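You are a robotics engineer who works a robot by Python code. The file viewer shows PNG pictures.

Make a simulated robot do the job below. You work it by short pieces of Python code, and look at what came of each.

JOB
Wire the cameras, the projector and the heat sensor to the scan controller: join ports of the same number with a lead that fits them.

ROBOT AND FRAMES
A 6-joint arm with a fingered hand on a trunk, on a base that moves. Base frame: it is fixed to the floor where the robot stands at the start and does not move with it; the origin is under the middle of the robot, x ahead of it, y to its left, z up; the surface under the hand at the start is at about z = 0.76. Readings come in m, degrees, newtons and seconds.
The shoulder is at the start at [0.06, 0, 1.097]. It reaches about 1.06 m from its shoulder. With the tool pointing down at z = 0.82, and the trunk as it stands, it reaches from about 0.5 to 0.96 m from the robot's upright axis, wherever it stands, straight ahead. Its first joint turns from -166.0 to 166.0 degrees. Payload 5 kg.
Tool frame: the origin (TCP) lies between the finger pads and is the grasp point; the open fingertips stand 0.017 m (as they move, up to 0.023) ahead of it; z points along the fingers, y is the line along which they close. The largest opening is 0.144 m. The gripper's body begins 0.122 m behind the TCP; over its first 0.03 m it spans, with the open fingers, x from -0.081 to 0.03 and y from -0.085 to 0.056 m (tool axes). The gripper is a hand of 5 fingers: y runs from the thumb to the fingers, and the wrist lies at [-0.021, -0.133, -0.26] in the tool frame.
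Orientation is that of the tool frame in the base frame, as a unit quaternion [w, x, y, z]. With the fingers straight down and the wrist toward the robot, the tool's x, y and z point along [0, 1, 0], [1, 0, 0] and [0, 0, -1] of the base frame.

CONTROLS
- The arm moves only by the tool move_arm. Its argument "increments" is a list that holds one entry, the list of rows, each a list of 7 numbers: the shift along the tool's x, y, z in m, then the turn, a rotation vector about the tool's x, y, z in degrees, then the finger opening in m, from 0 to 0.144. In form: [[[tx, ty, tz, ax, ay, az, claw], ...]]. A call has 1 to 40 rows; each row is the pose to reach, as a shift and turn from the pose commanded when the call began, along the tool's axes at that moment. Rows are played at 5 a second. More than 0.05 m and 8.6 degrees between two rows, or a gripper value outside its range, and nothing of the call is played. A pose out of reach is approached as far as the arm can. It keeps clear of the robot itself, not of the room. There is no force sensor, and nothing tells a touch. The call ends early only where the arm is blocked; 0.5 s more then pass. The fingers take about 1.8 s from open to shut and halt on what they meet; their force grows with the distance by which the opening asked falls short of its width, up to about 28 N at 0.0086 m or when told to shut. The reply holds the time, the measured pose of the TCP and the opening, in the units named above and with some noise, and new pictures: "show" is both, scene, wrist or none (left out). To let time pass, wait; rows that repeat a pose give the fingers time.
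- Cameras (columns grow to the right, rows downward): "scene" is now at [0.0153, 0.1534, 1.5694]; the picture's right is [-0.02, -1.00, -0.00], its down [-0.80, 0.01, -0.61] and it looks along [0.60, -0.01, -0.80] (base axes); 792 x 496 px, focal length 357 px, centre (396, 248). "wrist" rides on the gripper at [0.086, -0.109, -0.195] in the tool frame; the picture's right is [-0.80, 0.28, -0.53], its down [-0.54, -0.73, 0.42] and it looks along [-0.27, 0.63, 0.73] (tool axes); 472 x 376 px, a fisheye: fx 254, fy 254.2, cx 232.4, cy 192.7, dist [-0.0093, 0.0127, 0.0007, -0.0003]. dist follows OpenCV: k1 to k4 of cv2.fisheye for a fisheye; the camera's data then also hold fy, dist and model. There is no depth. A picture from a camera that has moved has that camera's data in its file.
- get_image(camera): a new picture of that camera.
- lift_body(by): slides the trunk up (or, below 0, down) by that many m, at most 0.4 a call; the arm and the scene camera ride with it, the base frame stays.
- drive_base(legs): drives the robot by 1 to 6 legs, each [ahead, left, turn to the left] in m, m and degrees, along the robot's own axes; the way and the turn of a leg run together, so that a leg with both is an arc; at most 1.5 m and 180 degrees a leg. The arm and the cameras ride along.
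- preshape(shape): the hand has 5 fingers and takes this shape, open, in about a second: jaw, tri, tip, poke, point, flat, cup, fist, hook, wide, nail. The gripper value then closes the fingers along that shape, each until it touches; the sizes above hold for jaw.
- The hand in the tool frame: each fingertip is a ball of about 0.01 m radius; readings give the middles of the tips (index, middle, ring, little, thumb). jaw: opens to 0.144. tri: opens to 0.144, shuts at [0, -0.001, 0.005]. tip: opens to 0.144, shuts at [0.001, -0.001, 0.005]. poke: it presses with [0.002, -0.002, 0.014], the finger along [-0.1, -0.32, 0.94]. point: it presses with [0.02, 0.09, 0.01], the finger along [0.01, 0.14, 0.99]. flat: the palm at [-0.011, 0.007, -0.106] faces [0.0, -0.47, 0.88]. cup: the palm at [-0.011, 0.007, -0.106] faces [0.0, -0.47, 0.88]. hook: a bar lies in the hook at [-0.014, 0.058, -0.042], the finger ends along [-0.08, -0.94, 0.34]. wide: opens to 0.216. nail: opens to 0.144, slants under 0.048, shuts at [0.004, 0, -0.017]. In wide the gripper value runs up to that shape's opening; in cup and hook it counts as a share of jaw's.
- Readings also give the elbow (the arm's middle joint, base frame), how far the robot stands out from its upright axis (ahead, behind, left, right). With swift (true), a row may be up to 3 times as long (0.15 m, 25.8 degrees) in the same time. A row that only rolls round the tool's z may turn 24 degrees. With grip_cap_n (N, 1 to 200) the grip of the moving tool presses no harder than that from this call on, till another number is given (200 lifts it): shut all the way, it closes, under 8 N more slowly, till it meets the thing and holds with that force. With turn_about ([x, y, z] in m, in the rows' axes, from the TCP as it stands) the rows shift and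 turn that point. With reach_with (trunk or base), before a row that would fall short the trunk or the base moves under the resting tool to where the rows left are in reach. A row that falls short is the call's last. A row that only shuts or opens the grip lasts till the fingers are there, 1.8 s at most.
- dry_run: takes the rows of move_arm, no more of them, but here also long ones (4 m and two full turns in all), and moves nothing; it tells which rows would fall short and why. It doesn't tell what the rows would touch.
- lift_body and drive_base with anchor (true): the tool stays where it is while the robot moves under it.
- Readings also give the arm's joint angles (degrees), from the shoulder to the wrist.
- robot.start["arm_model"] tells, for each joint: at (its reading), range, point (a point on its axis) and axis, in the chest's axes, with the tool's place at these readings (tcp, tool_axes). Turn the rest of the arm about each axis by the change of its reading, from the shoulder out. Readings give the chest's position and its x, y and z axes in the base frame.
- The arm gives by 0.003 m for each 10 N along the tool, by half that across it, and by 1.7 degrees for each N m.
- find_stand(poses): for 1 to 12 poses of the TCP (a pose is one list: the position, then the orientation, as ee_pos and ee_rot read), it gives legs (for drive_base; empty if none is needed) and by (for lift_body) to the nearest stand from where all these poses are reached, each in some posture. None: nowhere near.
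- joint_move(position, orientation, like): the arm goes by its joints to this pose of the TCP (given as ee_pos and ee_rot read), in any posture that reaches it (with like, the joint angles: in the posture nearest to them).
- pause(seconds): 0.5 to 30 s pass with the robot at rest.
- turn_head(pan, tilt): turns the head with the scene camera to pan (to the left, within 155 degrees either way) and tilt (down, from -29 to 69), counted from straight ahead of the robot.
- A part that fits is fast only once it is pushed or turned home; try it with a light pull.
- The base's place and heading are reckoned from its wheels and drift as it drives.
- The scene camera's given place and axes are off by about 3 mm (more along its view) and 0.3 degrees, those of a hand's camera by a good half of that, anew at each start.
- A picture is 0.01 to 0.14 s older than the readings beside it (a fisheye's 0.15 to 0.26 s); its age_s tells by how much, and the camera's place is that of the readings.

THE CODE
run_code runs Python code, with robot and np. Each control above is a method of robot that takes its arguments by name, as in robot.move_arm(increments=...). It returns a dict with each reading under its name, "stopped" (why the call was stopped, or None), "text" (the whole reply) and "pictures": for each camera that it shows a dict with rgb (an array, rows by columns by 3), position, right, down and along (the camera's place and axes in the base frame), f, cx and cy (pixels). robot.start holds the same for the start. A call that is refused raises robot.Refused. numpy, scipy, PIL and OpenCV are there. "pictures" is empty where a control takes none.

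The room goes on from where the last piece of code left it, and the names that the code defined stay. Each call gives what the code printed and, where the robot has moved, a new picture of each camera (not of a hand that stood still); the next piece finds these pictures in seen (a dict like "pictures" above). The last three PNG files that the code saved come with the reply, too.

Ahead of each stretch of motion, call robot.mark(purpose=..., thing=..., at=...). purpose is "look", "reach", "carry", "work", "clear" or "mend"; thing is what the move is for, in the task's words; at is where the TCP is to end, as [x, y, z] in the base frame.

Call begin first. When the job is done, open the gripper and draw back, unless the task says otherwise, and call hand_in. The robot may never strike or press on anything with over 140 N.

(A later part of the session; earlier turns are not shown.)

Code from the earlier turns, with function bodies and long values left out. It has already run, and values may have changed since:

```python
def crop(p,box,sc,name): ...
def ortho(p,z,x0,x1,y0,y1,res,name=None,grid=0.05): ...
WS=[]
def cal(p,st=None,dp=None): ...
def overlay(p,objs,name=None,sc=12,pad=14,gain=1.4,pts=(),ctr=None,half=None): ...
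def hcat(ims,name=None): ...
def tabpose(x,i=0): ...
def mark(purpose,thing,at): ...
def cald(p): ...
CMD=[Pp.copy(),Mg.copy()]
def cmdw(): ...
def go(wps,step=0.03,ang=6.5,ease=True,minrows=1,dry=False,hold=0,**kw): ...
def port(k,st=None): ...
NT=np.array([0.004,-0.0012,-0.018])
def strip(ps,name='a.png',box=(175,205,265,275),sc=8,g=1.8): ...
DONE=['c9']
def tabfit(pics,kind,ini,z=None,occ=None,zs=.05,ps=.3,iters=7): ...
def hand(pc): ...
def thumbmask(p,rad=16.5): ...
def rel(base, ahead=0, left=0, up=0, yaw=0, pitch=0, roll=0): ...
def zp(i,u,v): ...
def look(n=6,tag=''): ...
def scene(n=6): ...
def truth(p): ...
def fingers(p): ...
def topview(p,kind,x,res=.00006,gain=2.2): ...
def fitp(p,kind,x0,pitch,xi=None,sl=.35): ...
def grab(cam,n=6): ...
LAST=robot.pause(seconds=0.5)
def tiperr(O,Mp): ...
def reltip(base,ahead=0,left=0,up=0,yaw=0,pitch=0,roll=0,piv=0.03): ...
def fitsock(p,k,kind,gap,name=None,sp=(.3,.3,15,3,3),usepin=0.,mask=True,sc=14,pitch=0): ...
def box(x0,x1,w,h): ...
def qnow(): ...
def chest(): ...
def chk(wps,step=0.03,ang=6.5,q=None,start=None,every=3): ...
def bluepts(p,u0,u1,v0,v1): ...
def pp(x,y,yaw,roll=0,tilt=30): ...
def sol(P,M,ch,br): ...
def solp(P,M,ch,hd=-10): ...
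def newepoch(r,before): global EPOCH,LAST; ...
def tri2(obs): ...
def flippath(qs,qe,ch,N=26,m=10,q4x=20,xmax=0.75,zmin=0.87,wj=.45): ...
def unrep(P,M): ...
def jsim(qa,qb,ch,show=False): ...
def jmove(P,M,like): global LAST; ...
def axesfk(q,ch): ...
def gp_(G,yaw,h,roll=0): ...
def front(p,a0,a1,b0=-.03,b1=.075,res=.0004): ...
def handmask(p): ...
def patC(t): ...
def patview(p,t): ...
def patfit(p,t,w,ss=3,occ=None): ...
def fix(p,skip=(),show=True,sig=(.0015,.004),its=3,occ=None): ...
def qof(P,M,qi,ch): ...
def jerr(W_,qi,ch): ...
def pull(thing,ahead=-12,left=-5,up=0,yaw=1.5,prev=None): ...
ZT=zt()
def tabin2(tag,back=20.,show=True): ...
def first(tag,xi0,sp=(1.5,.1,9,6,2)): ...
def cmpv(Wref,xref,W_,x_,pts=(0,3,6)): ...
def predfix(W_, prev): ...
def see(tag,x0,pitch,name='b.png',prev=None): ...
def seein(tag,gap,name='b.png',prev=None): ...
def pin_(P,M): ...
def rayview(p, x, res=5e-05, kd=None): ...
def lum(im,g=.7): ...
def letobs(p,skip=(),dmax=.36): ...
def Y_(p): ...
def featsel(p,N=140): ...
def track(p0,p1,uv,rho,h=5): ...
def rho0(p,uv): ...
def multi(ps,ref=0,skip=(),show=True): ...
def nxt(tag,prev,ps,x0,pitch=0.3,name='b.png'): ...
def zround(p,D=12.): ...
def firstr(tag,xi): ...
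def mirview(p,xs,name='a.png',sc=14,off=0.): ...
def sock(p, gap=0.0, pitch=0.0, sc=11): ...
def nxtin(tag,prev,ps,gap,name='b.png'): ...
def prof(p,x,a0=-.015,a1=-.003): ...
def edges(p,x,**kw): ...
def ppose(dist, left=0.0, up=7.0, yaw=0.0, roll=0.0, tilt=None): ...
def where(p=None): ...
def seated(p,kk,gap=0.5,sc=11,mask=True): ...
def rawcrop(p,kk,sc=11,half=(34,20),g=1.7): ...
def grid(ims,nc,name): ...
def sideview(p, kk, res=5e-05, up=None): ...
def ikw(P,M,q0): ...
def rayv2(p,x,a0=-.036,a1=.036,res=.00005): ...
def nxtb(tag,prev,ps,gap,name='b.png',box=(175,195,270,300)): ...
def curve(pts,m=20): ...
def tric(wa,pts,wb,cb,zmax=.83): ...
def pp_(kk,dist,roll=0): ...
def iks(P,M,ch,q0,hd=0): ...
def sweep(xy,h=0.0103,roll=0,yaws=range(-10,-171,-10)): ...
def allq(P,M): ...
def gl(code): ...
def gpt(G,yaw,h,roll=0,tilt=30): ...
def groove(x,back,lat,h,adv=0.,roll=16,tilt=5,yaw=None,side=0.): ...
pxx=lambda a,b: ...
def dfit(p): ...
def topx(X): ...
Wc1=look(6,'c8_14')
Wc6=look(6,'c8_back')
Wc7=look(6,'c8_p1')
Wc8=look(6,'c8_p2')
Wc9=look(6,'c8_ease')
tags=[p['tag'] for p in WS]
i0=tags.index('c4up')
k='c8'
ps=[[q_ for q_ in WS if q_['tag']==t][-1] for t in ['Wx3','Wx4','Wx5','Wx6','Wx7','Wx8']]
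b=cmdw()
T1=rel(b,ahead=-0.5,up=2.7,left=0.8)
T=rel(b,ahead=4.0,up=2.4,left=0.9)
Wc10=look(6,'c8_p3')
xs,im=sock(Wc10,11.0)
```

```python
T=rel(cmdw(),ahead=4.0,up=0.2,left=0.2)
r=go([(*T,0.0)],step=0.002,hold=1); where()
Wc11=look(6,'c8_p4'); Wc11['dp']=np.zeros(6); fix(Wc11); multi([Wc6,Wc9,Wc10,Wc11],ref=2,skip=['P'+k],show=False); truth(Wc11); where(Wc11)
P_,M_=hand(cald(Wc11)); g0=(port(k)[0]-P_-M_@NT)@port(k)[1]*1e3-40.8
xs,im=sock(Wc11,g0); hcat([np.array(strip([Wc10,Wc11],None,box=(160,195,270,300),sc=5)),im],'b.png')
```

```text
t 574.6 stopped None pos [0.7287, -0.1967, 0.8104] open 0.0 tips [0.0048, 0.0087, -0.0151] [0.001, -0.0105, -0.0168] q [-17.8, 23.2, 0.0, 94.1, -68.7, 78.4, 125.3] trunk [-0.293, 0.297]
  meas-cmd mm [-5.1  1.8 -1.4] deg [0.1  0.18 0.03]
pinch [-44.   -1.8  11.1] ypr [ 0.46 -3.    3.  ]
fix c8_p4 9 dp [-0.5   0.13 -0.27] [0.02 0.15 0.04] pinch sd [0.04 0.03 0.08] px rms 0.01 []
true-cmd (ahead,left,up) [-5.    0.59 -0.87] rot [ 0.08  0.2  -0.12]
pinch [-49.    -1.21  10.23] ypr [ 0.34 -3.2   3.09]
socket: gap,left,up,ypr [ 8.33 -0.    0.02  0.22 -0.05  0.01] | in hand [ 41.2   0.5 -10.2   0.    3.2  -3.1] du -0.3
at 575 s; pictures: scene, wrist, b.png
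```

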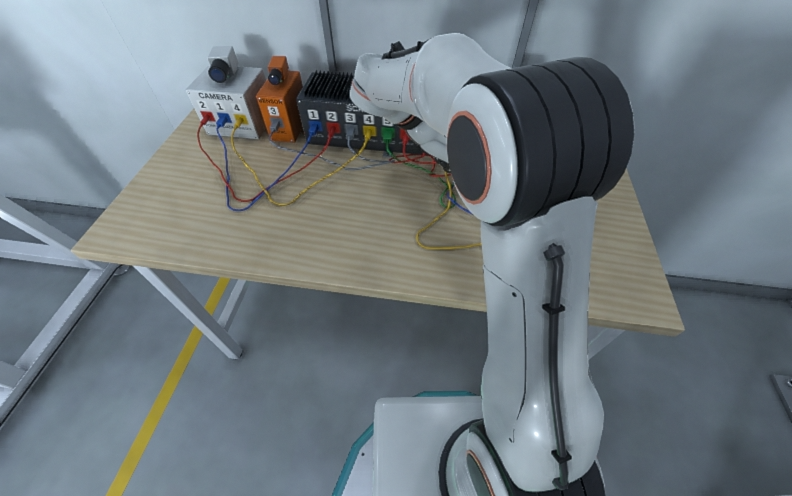

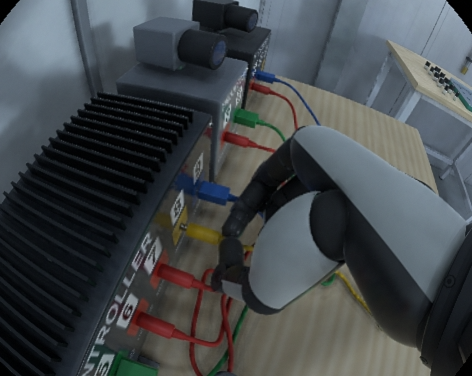

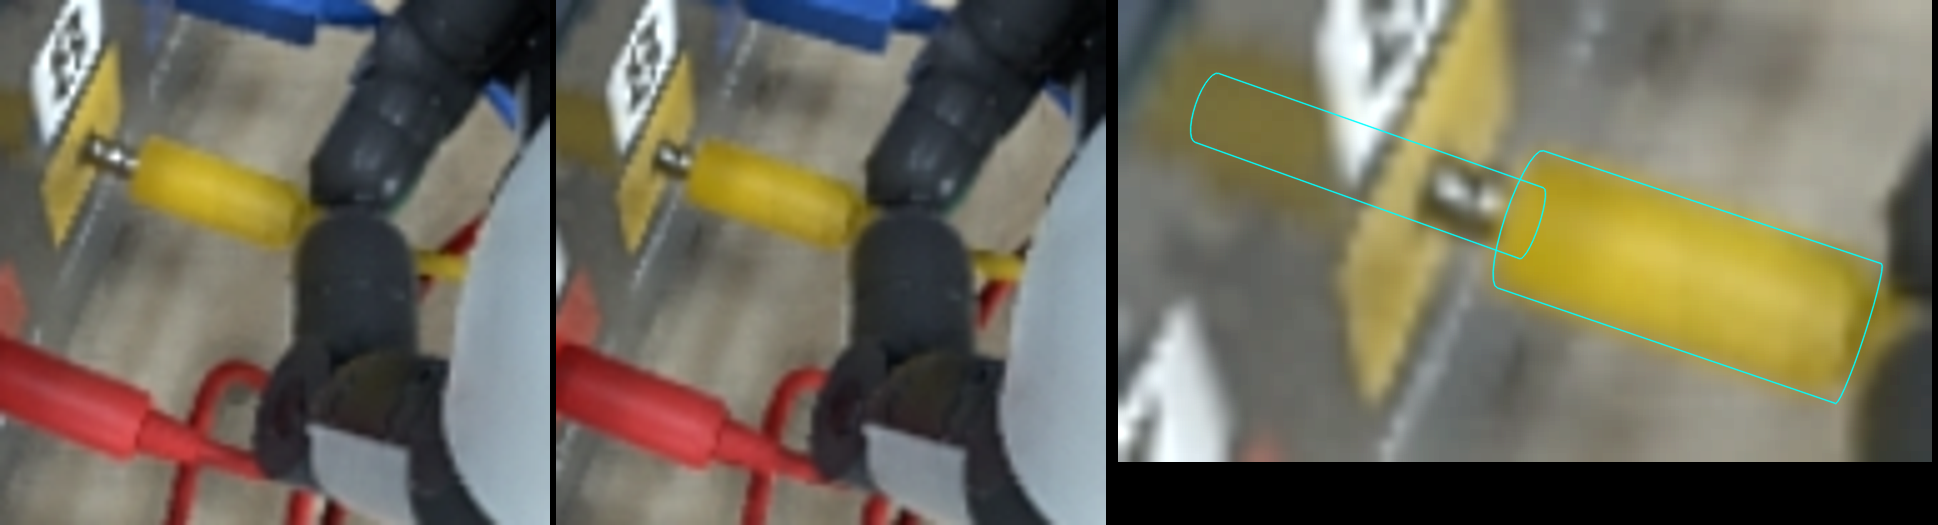

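```python
def lag():
    return (np.array(LAST['ee_pos'])-CMD[0])@port(k)[1]*1e3
T=rel(cmdw(),ahead=5.0,up=0.1,left=0.5)
r=go([(*T,0.0)],step=0.0025); print('lag',lag())
if lag()>-7.5:
    T=rel(cmdw(),ahead=5.0,left=0.3); r=go([(*T,0.0)],step=0.0025,hold=1); print('lag',lag())
where()
Wc12=look(6,'c8_p5'); Wc12['dp']=np.zeros(6); fix(Wc12); multi([Wc6,Wc10,Wc11,Wc12],ref=2,skip=['P'+k],show=False); truth(Wc12); where(Wc12)
P_,M_=hand(cald(Wc12)); g0=(port(k)[0]-P_-M_@NT)@port(k)[1]*1e3-40.8
xs,im=sock(Wc12,g0); hcat([np.array(strip([Wc11,Wc12],None,box=(160,195,270,300),sc=5)),im],'b.png')
```

```text
t 576.1 stopped None pos [0.7333, -0.1966, 0.8103] open 0.0 tips [0.0048, 0.0087, -0.0151] [0.001, -0.0105, -0.0168] q [-17.7, 23.8, 0.0, 93.2, -68.7, 78.5, 125.0] trunk [-0.293, 0.297]
  meas-cmd mm [-5.5  2.3 -1.6] deg [0.1  0.18 0.03]
lag -5.795535478648303
t 577.3 stopped None pos [0.7366, -0.1979, 0.8106] open 0.0 tips [0.0048, 0.0087, -0.0151] [0.001, -0.0105, -0.0168] q [-17.5, 24.4, 0.0, 92.3, -68.7, 78.7, 124.7] trunk [-0.293, 0.297]
  meas-cmd mm [-7.2  1.6 -1.3] deg [ 0.12  0.07 -0.08]
lag -7.323205617104702
pinch [-34.   -1.   11.2] ypr [ 0.46 -3.    3.  ]
fix c8_p5 9 dp [-1.58  1.06 -0.23] [0.03 0.31 0.14] pinch sd [0.04 0.04 0.09] px rms 0.01 []
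true-cmd (ahead,left,up) [-7.04  0.27 -0.84] rot [ 0.11  0.2  -0.29]
pinch [-41.04  -0.73  10.36] ypr [ 0.17 -3.2   3.11]
socket: gap,left,up,ypr [-0.79 -0.05  0.05 -0.55 -0.03  0.01] | in hand [ 42.4   0.5 -10.4  -0.6   3.2  -3.1] du -0.3
at 577 s; pictures: scene, wrist, b.png
```

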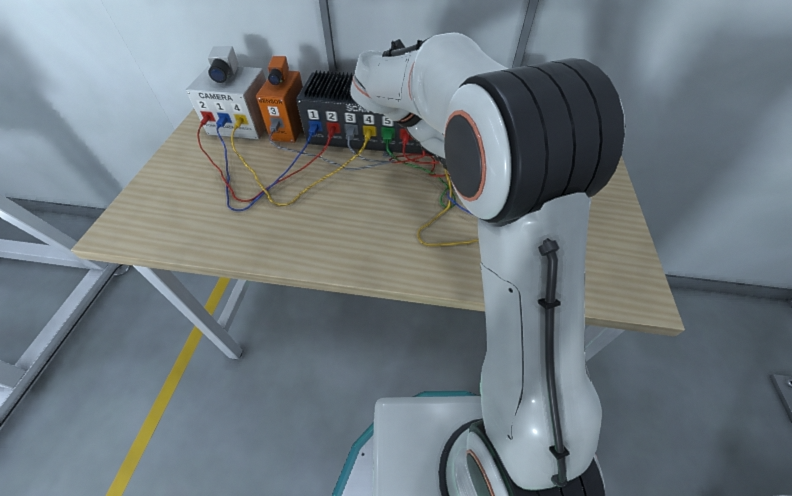

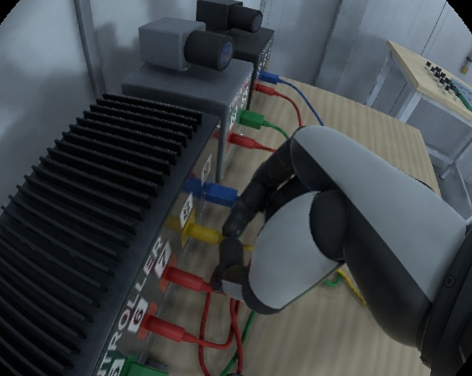

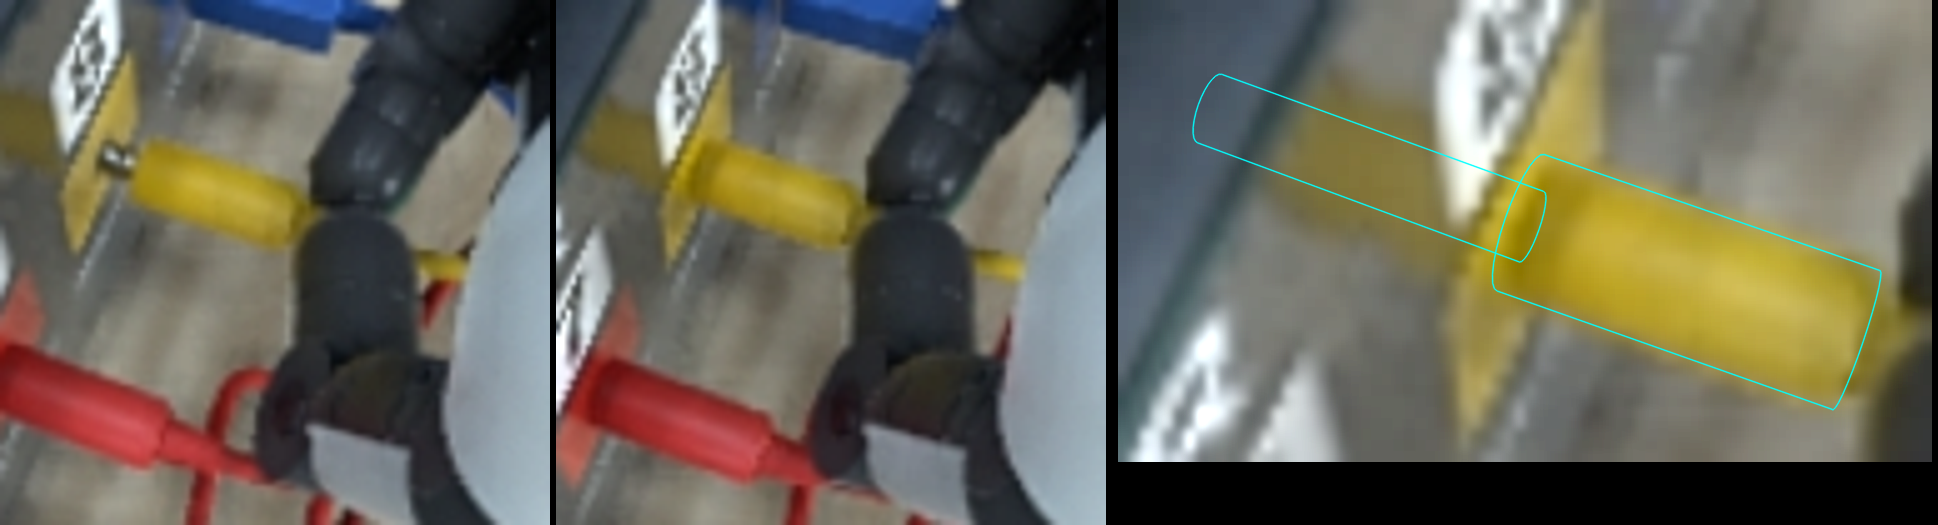

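```python
T=rel(cmdw(),ahead=1.8,left=0.3); r=go([(*T,0.0)],step=0.002,hold=1); print('lag',lag())
Wc13=look(6,'c8_p6'); Wc13['dp']=Wc12['dp'].copy(); multi([Wc6,Wc11,Wc12,Wc13],ref=2,skip=['P'+k],show=False); truth(Wc13); where(Wc12); where(Wc13)
xs,im=sock(Wc13,-0.3); hcat([np.array(strip([Wc12,Wc13],None,box=(160,195,270,300),sc=5)),im],'b.png')
```

```text
t 577.8 stopped None pos [0.7368, -0.1979, 0.8106] open 0.0 tips [0.0048, 0.0087, -0.0151] [0.001, -0.0105, -0.0168] q [-17.5, 24.5, 0.0, 92.1, -68.6, 78.8, 124.6] trunk [-0.293, 0.297]
  meas-cmd mm [-8.8  1.6 -1.3] deg [ 0.12  0.07 -0.08]
lag -8.927899243187381
true-cmd (ahead,left,up) [-8.76  0.11 -0.8 ] rot [ 0.13  0.21 -0.36]
pinch [-41.02  -0.73  10.32] ypr [ 0.17 -3.17  3.11]
pinch [-40.96  -0.59  10.4 ] ypr [ 0.11 -3.21  3.14]
socket: gap,left,up,ypr [-0.73 -0.01  0.02 -0.52 -0.01  0.01] | in hand [ 42.3   0.4 -10.4  -0.5   3.2  -3.1] du 0.0
at 578 s; pictures: scene, wrist, b.png
```

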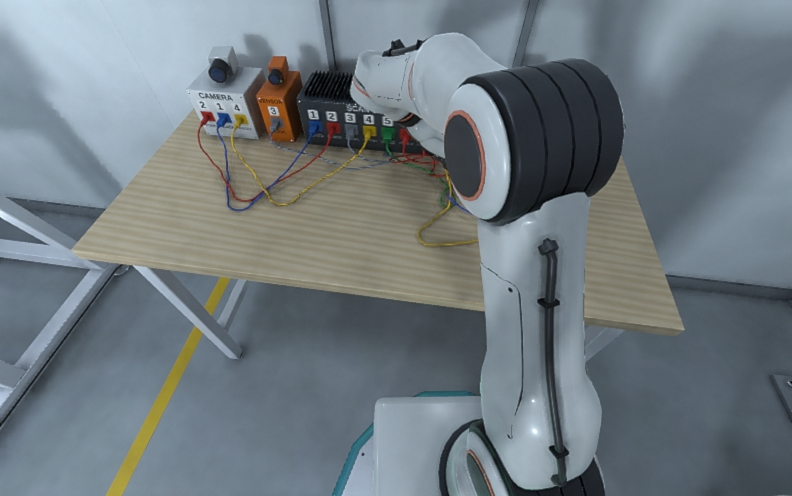

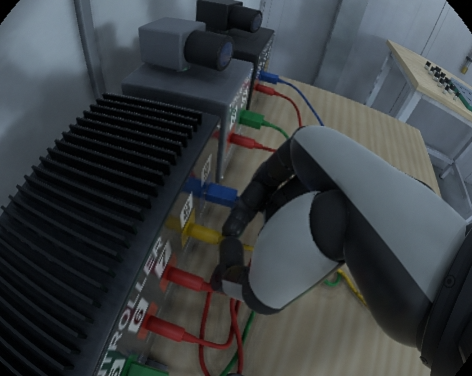

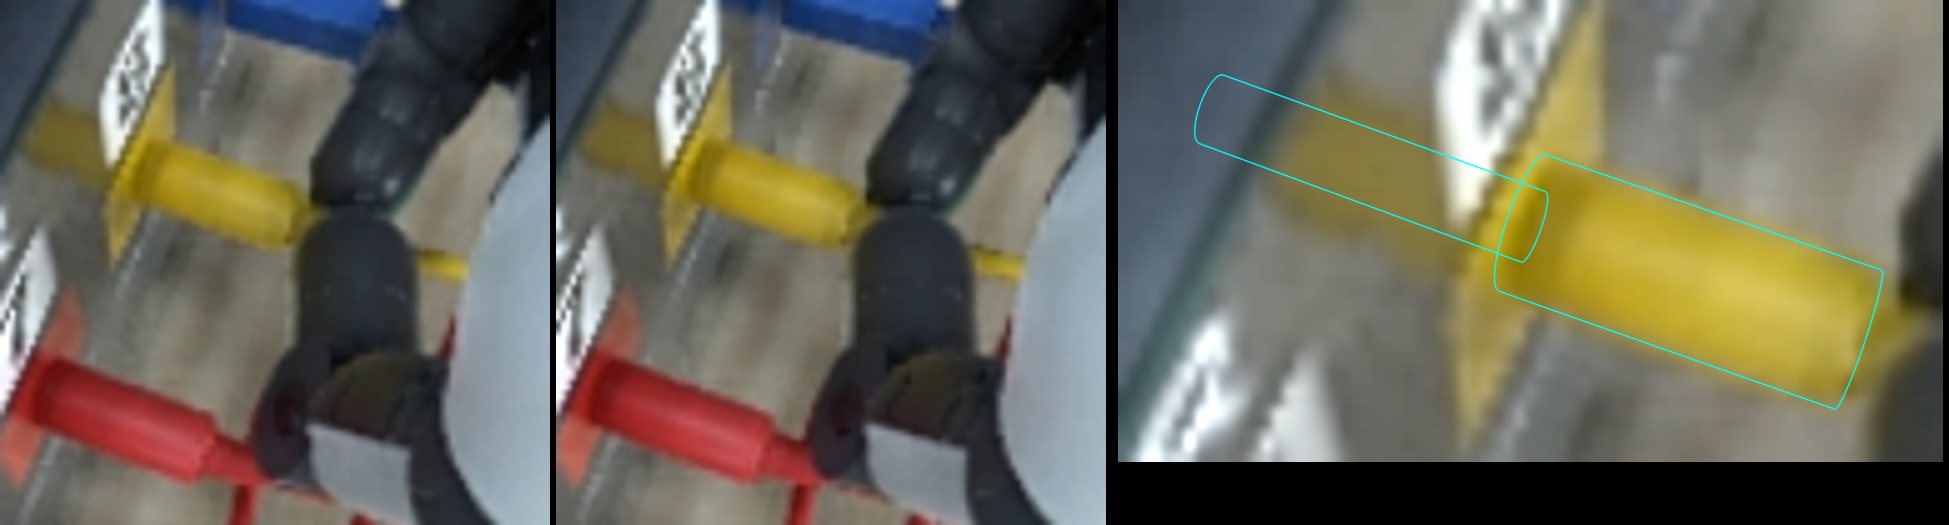

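```python
b=cmdw(); T1=rel(b,ahead=-7.5,left=-1.2); T2=rel(b,ahead=-12.5,left=-1.5,up=-0.2)
mark('work','yellow lead plug in controller port 8: light pull',T2[0]+T2[1]@NT)
r=go([(*T1,0.0)],step=0.005,grip_cap_n=6)
r=go([(*T2,0.0)],step=0.003,hold=1,grip_cap_n=3); where()
Wc14=look(6,'c8_pull'); Wc14['dp']=np.zeros(6); fix(Wc14); multi([Wc6,Wc11,Wc13,Wc14],ref=2,skip=['P'+k],show=False); truth(Wc14); where(Wc14)
xs,im=sock(Wc14,-0.3); hcat([np.array(strip([Wc13,Wc14],None,box=(160,195,270,300),sc=5)),im],'b.png')
grid([seated(Wc14,kk,mask=False) for kk in ('c7','c9','c6')],3,'a.png')
```

```text
t 578.6 stopped None pos [0.7355, -0.1966, 0.8108] open 0.0 tips [0.0048, 0.0087, -0.0151] [0.0023, -0.0114, -0.0167] q [-17.6, 24.0, 0.0, 92.8, -68.7, 78.4, 124.9] trunk [-0.293, 0.297]
  meas-cmd mm [-2.5  2.7 -1.1] deg [0.09 0.07 0.03]
t 579.5 stopped None pos [0.7321, -0.1963, 0.8103] open 0.0 tips [0.0048, 0.0087, -0.0151] [0.0027, -0.0116, -0.0179] q [-17.8, 23.4, 0.0, 93.6, -68.8, 78.3, 125.1] trunk [-0.293, 0.297]
  meas-cmd mm [-0.9  2.5 -1.4] deg [0.01 0.07 0.36]
pinch [-44.7  -2.2  11. ] ypr [ 0.46 -3.    3.  ]
fix c8_pull 9 dp [-1.2  -0.25 -0.11] [0.02 0.19 0.2 ] pinch sd [0.04 0.04 0.09] px rms 0.02 [('Ld5', [0.0, -0.7], np.float64(0.45)), ('Tp0', [0.2, -0.5], np.float64(0.36))]
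true-cmd (ahead,left,up) [-0.63  2.43  0.12] rot [0.09 0.1  0.12]
pinch [-45.33   0.23  11.12] ypr [ 0.59 -3.09  3.1 ]
socket: gap,left,up,ypr [-0.76  0.11 -0.01 -1.33 -0.03  0.02] | in hand [ 46.7   0.3 -11.2  -1.7   3.2  -3. ] du -1.3
c8_pull c7 gap,left,up,ypr [-0.6   0.23  0.09 -0.79 -0.53 -0.08] sd gap 0.12
c8_pull c9 gap,left,up,ypr [ 1.74 -0.04 -0.09  2.05  0.67 -0.71] sd gap 0.07
c8_pull c6 gap,left,up,ypr [-0.01  0.51  0.16  0.45 -0.57 -0.15] sd gap 0.11
at 580 s; pictures: scene, wrist, b.png
```

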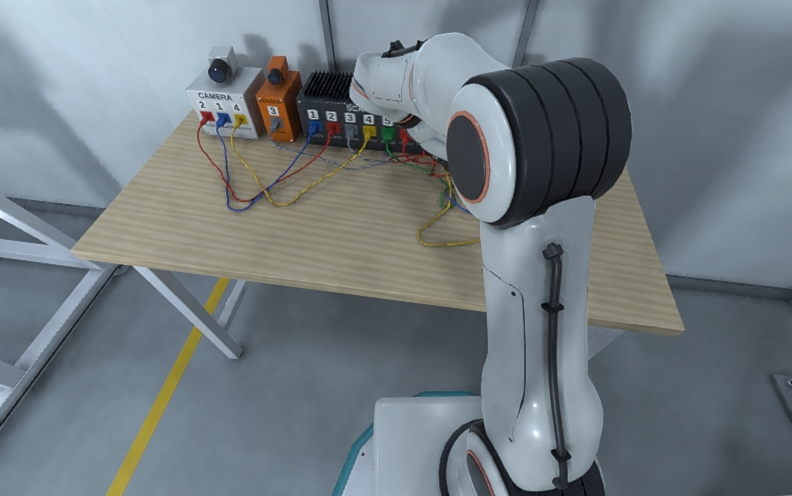

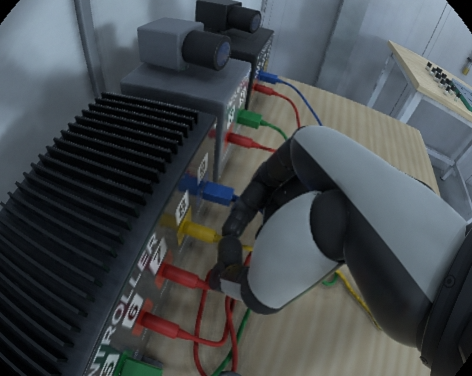

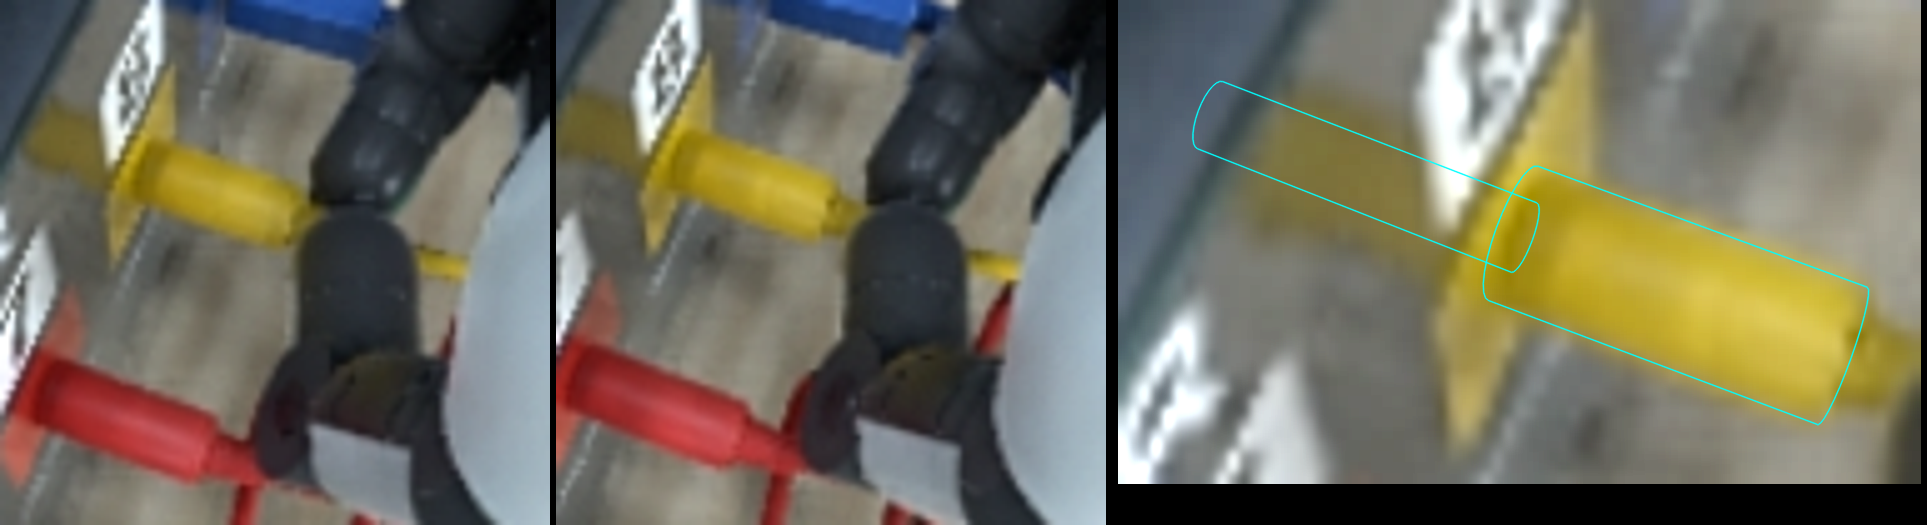

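```python
DONE.append('c8')
b=cmdw(); T1=rel(b,up=28); T2=rel(b,ahead=-18,up=48,left=-22)
mark('clear','yellow lead plug in controller port 8',T2[0]+T2[1]@NT)
r=go([(*b,0.008)],grip_cap_n=200)
r=go([(*T1,0.008,0.012),(*T2,0.012,0.025)]); where()
Wa0=look(6,'ya_0'); Wa0['dp']=np.zeros(6); fix(Wa0); truth(Wa0); Sa0=scene(6)
ims=[]
for p in (Wc1,Wc6,Wa0): ims+= [seated(p,'c9',gap=1.,mask=False,sc=9),sideview(p,'c9',res=.00007)]
grid(ims,2,'a.png')
crop(Sa0,(380,120,560,290),7,'b.png')
```

```text
t 580.6 stopped None pos [0.7321, -0.1959, 0.8101] open 0.009 tips [0.0048, 0.0157, -0.0156] [0.0028, -0.0163, -0.0176] q [-17.8, 23.4, 0.0, 93.5, -68.8, 78.3, 125.1] trunk [-0.293, 0.297]
  meas-cmd mm [-0.9  2.9 -1.6] deg [0.01 0.07 0.36]
t 582.3 stopped None pos [0.711, -0.2157, 0.8592] open 0.0113 tips [0.0053, 0.0164, -0.0165] [0.0033, -0.0168, -0.0181] q [-16.4, 16.7, 0.0, 96.0, -68.6, 80.8, 119.9] trunk [-0.293, 0.297]
  meas-cmd mm [-0.4  1.5 -0.5] deg [0.01 0.07 0.36]
pinch [-62.7 -24.2  59. ] ypr [ 0.46 -3.    3.  ]
fix ya_0 8 dp [-0.5   0.22  1.12] [-0.11 -0.06  0.07] pinch sd [0.05 0.04 0.13] px rms 0.00 []
true-cmd (ahead,left,up) [-1.43  1.23 -0.21] rot [0.26 0.07 0.34]
c8_14 c9 gap,left,up,ypr [ 1.86 -0.   -0.13  2.02  0.64 -0.9 ] sd gap 0.07
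c8_back c9 gap,left,up,ypr [ 1.87 -0.04 -0.08  2.44  0.93 -0.81] sd gap 0.07
ya_0 c9 gap,left,up,ypr [ 2.1   0.21 -0.07  1.74  0.05 -1.26] sd gap 0.08
at 582 s; pictures: scene, wrist, a.png, b.png
```

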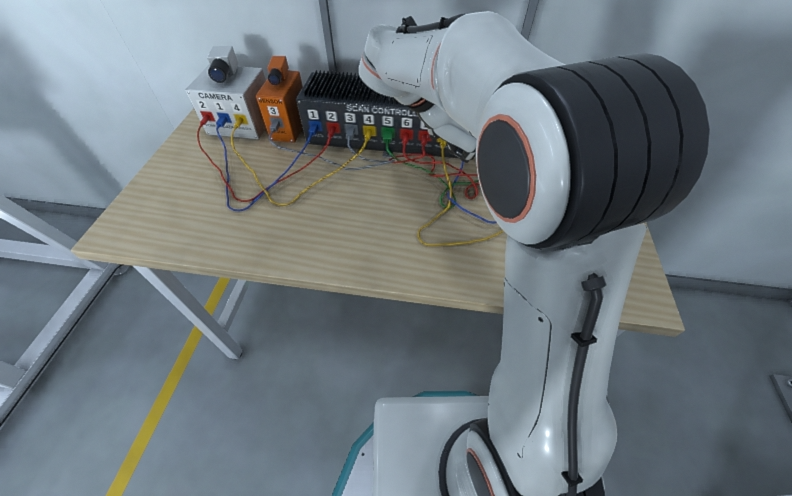

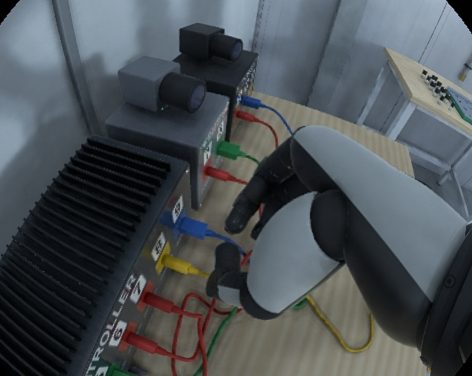

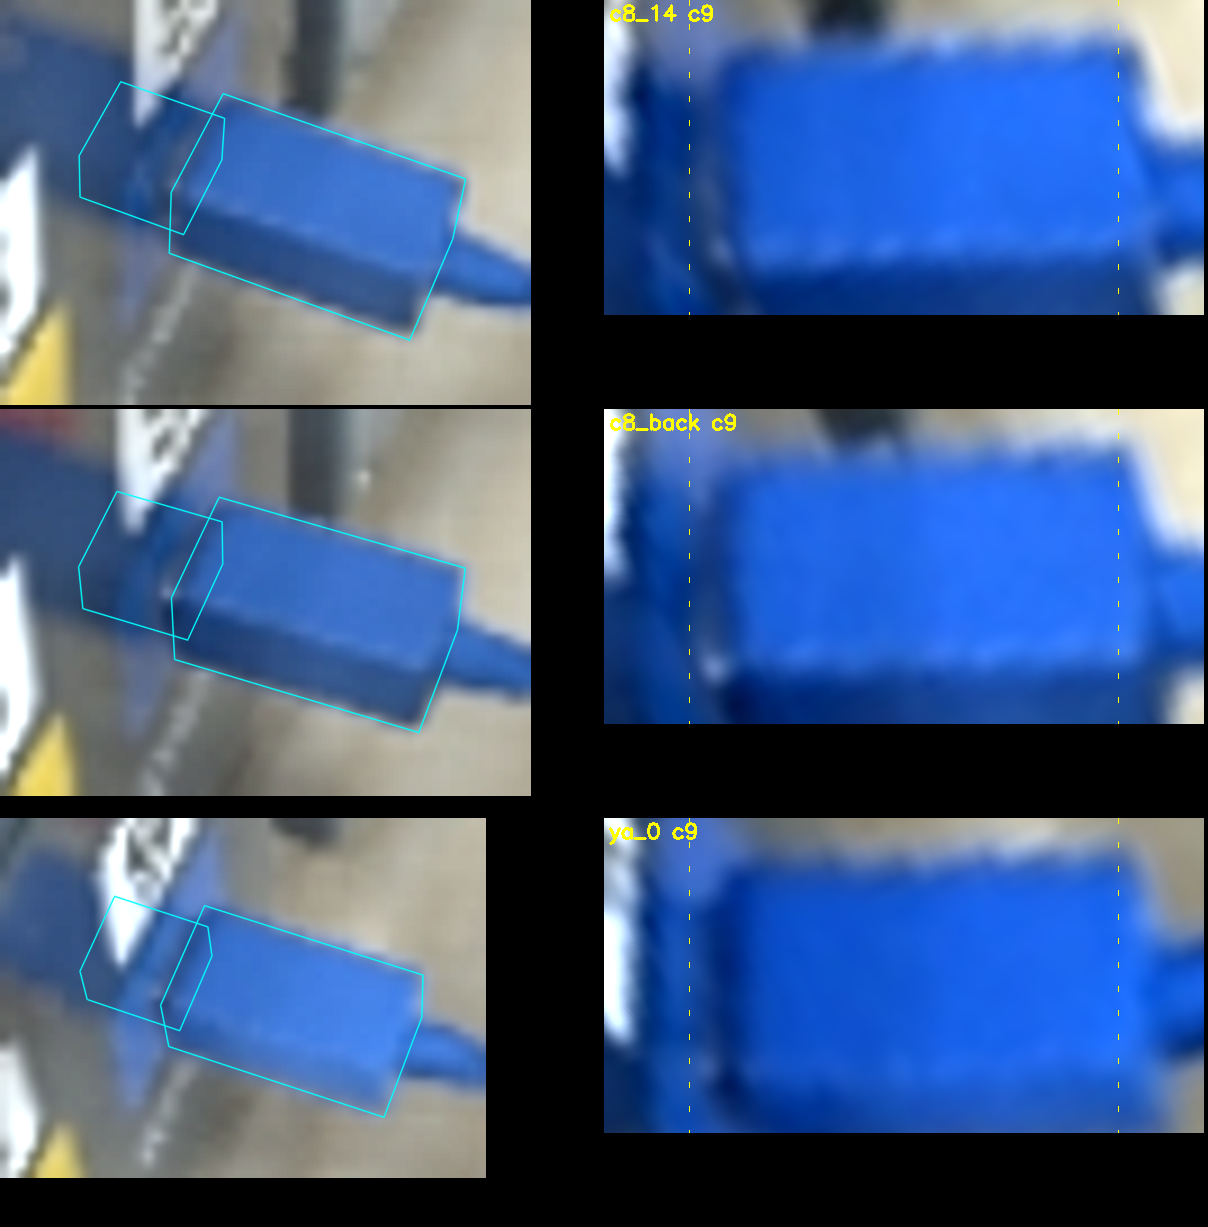

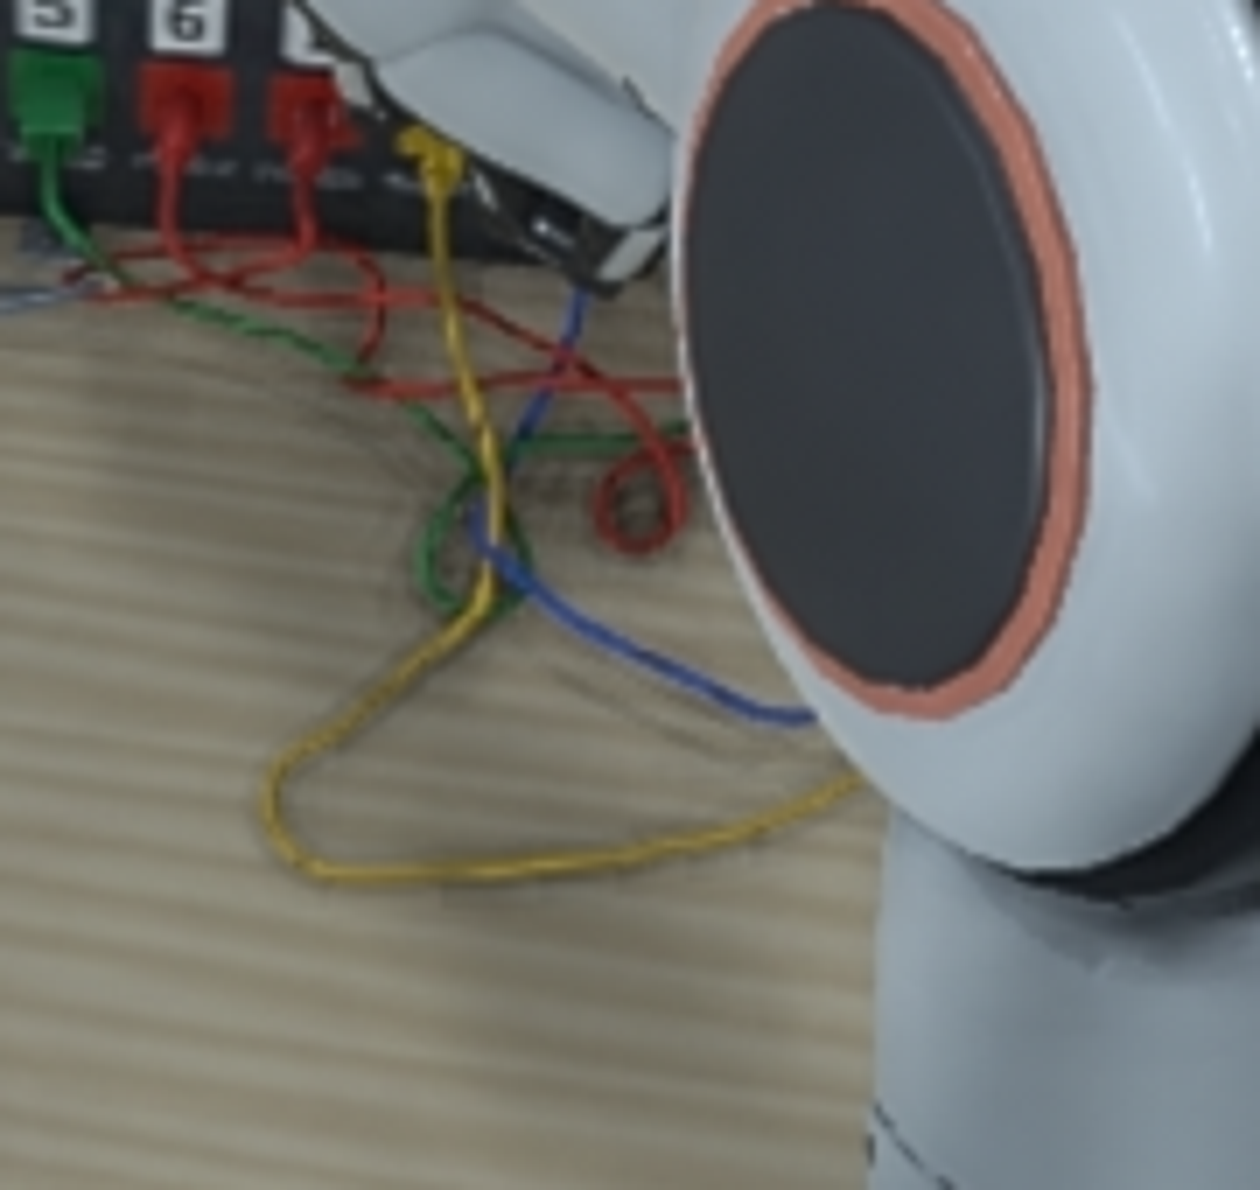

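```python
k='d8'
Ph=gpt((0.552,-0.325),-38,0.075,3,28)
Pm=gpt((0.62,-0.275),-25,0.11,3,28)
wps=[(*Pm,0.016,0.035),(*Ph,0.016,0.025)]
chk(wps)
mark('reach','yellow lead plug (second end)',Ph[0]+Ph[1]@NT)
r=go(wps,hold=1)
Wa1=look(6,'ya_pre'); Wa1['dp']=np.zeros(6); fix(Wa1); truth(Wa1); Sa1=scene(6)
crop(Wa1,(100,100,400,376),5,'a.png')
ortho(cald(Wa1),ZT+0.006,0.42,0.76,-0.56,-0.18,0.0004,'b.png');
```

```text
0 [ 0.698 -0.22   0.86 ] [-16.  16.   0.  97. -69.  82. 121.] 
3 [ 0.624 -0.277  0.852] [-13.   9.   0. 107. -70.  87. 130.] 
6 [ 0.57  -0.318  0.829] [-10.   6.   0. 115. -70.  89. 136.] 
8 [ 0.556 -0.328  0.817] [ -9.   6.   0. 116. -69.  89. 139.] 
rows 9 max joint step 4.1
t 584.5 stopped None pos [0.5554, -0.3351, 0.8154] open 0.0153 tips [0.0042, 0.0183, -0.0158] [0.0026, -0.019, -0.0179] q [-9.4, 5.9, 0.0, 116.9, -69.5, 88.5, 139.7] trunk [-0.293, 0.297]
  meas-cmd mm [ 0.3 -0.6 -1.6] deg [-0.17 -0.07  0.28]
fix ya_pre 5 dp [-0.6  -0.71 -0.08] [-0.01  0.13  0.12] pinch sd [0.33 0.13 0.63] px rms 0.00 []
true-cmd (ahead,left,up) [-0.69 -0.04  0.29] rot [-0.2  -0.21  0.17]
at 585 s; pictures: scene, wrist, a.png, b.png
```

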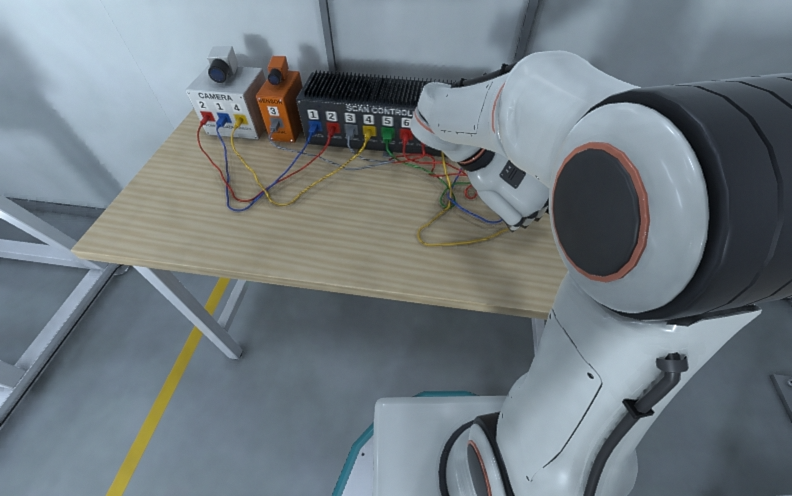

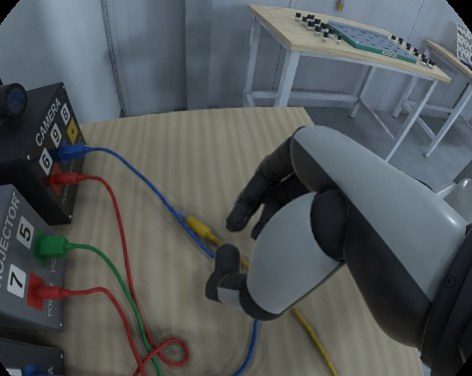

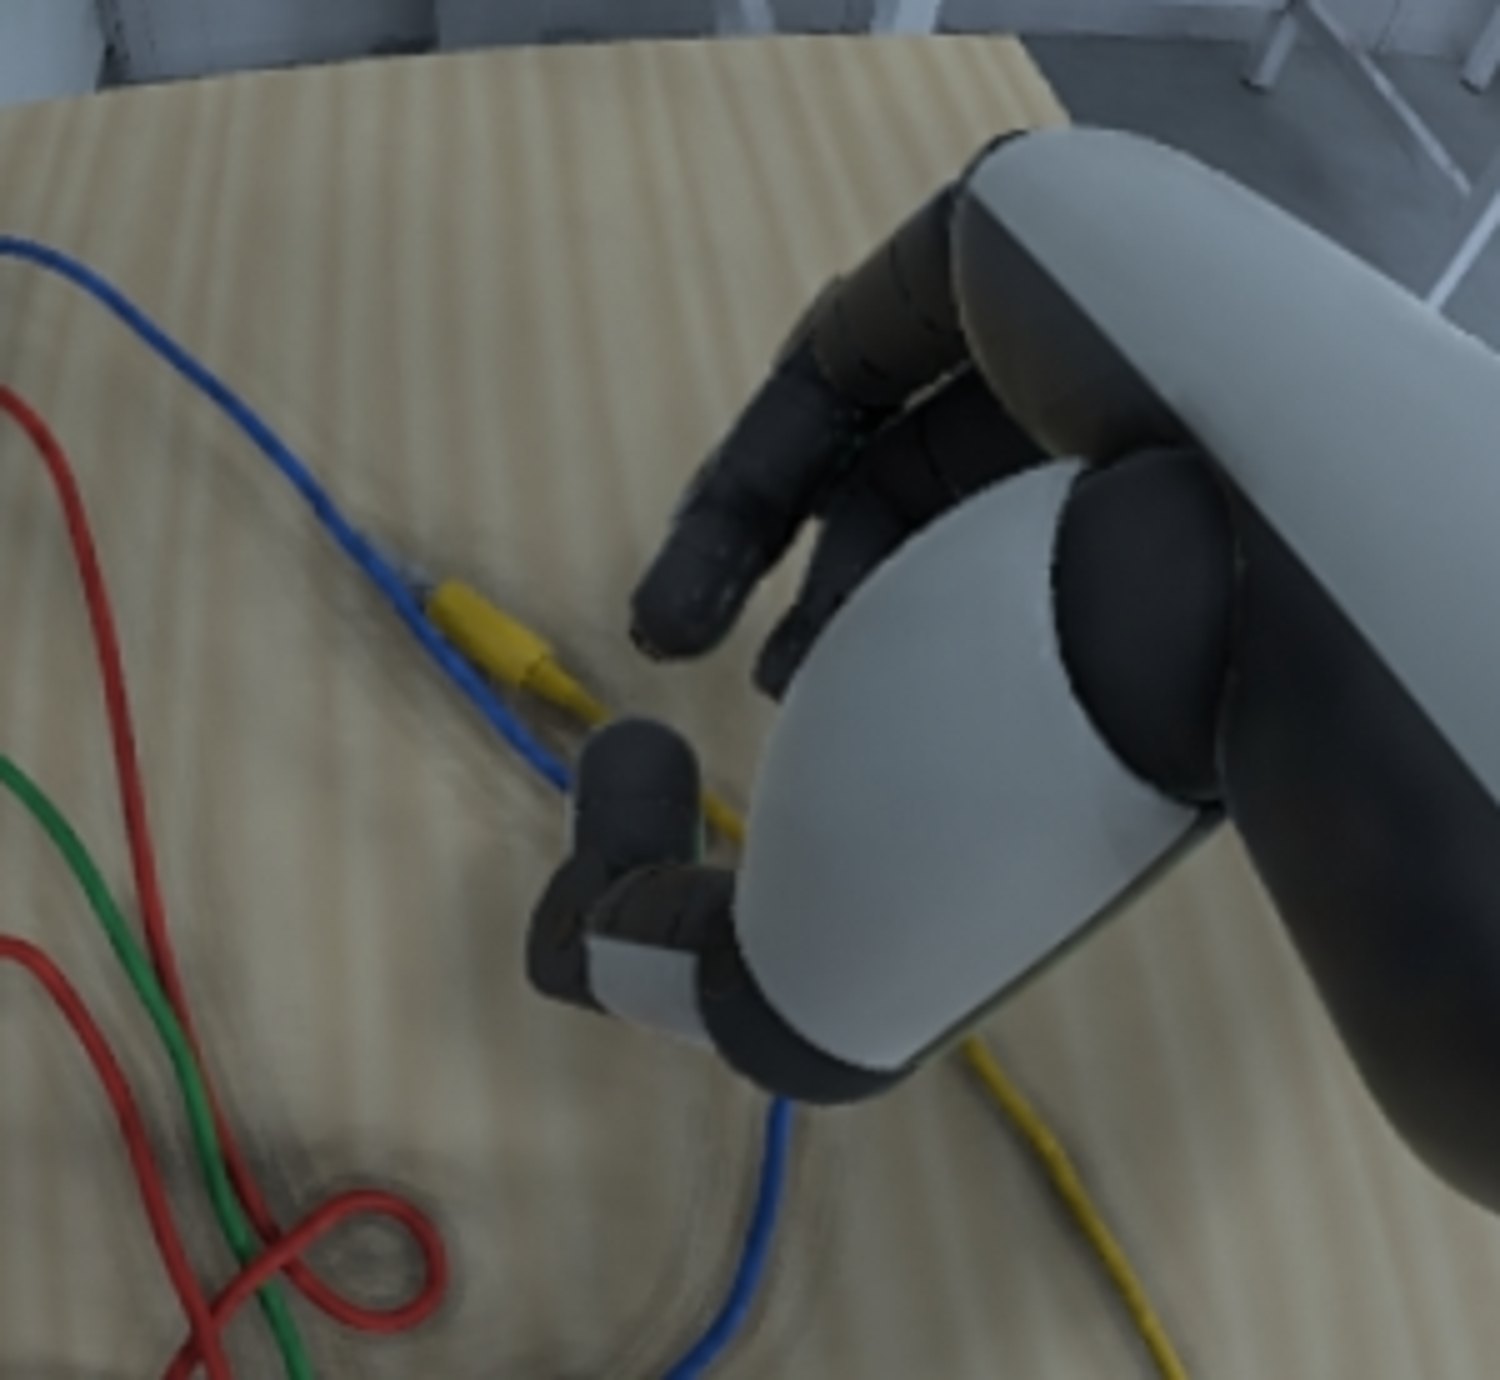

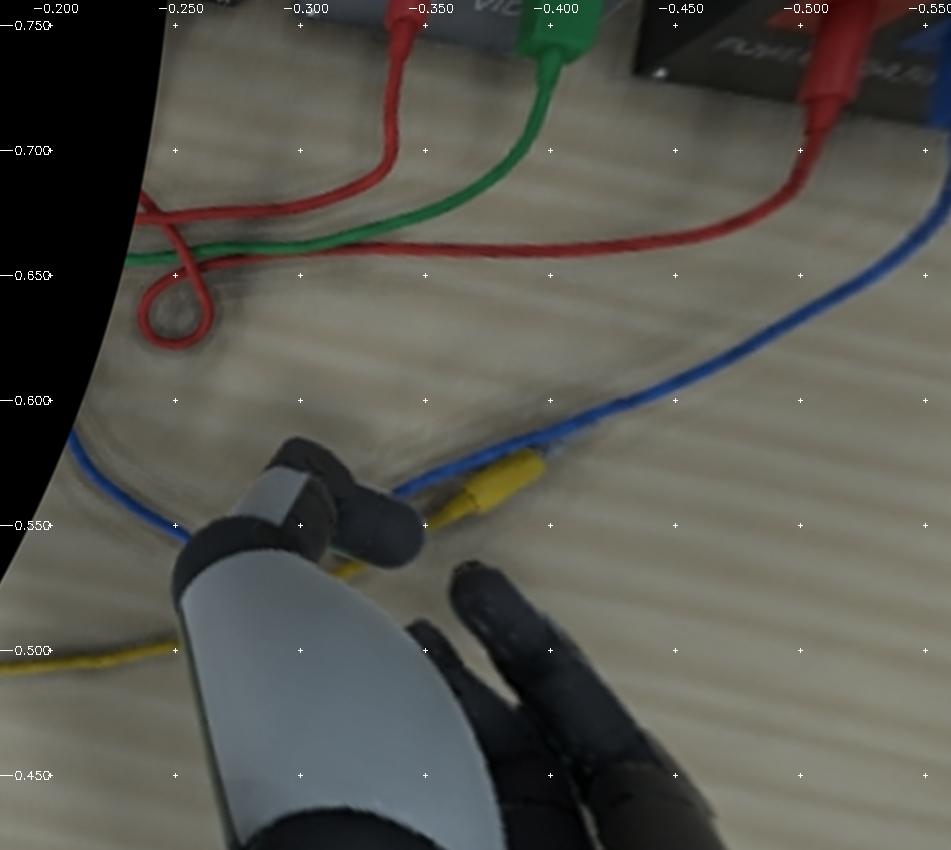

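```python
def bluepts(p,box=None):
    im=p['rgb'].astype(float); m=(im[...,2]-im[...,0]>28)&(im[...,2]>im[...,1]*1.25)
    if box is not None: mm=np.zeros_like(m); mm[box[1]:box[3],box[0]:box[2]]=1; m&=mm
    v,u=np.nonzero(m); return np.c_[u,v].astype(float),(im[...,2]-im[...,0])[m]
w=cald(Wa1); print(w['position'])
pts,wt=bluepts(Wa1,(90,140,270,376))
cl=[]
for v in list(range(156,258,8))+list(range(324,376,10)):
    s=pts[:,1]==v
    if s.any(): cl.append((np.average(pts[s,0],weights=wt[s]),v))
for nm,p in (('Sa1',Sa1),('Sa0',Sa0),('Wa0',Wa0),('Wc14',Wc14)):
    wb=cald(p) if nm[0]=='W' else None
    if wb is None:
        try: wb=cald(p)
        except Exception as e: print('cal scene',e); wb=cal(p)
    cb,_=bluepts(p,(440,150,520,240) if nm[0]=='S' else (255,60,330,150))
    o=tric(w,cl,wb,cb); print(nm); print(np.c_[np.array(cl).round(0),o.round(3)][o[:,3]<.7])
xa=tabfit([w],'yellow',[577,-395,-58],occ=[thumbmask(Wa1)])
overlay(w,[('yellow',*tabpose(xa))],'a.png',sc=12,pad=16,gain=1.8);
```

```text
[ 0.60124157 -0.23850375  1.03372293]
Sa1
[[256.    324.      0.549  -0.25    0.777   0.092]
 [254.    334.      0.555  -0.241   0.781   0.417]
 [252.    344.      0.56   -0.232   0.779   0.017]
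 [249.    354.      0.567  -0.224   0.781   0.024]
 [245.    364.      0.575  -0.217   0.783   0.112]
 [237.    374.      0.585  -0.21    0.778   0.07 ]]
Sa0
[[256.    324.      0.549  -0.25    0.777   0.054]
 [254.    334.      0.555  -0.241   0.781   0.309]
 [252.    344.      0.56   -0.232   0.779   0.11 ]
 [249.    354.      0.567  -0.224   0.781   0.097]
 [245.    364.      0.574  -0.216   0.78    0.099]
 [237.    374.      0.585  -0.21    0.775   0.157]]
Wa0
[[118.    156.      0.644  -0.487   0.806   0.062]
 [128.    164.      0.634  -0.475   0.8     0.173]
 [136.    172.      0.624  -0.458   0.799   0.114]]
Wc14
[[118.    156.      0.643  -0.482   0.812   0.134]
 [128.    164.      0.633  -0.47    0.805   0.017]
 [136.    172.      0.624  -0.457   0.801   0.147]
 [145.    180.      0.615  -0.445   0.795   0.211]
 [153.    188.      0.608  -0.435   0.789   0.171]]
yellow table pose [ 576.99 -392.44  765.92  -54.62   -0.06] sd [0.05 0.07 0.05 0.17 0.29] rms 0.83
at 585 s; pictures: a.png
```

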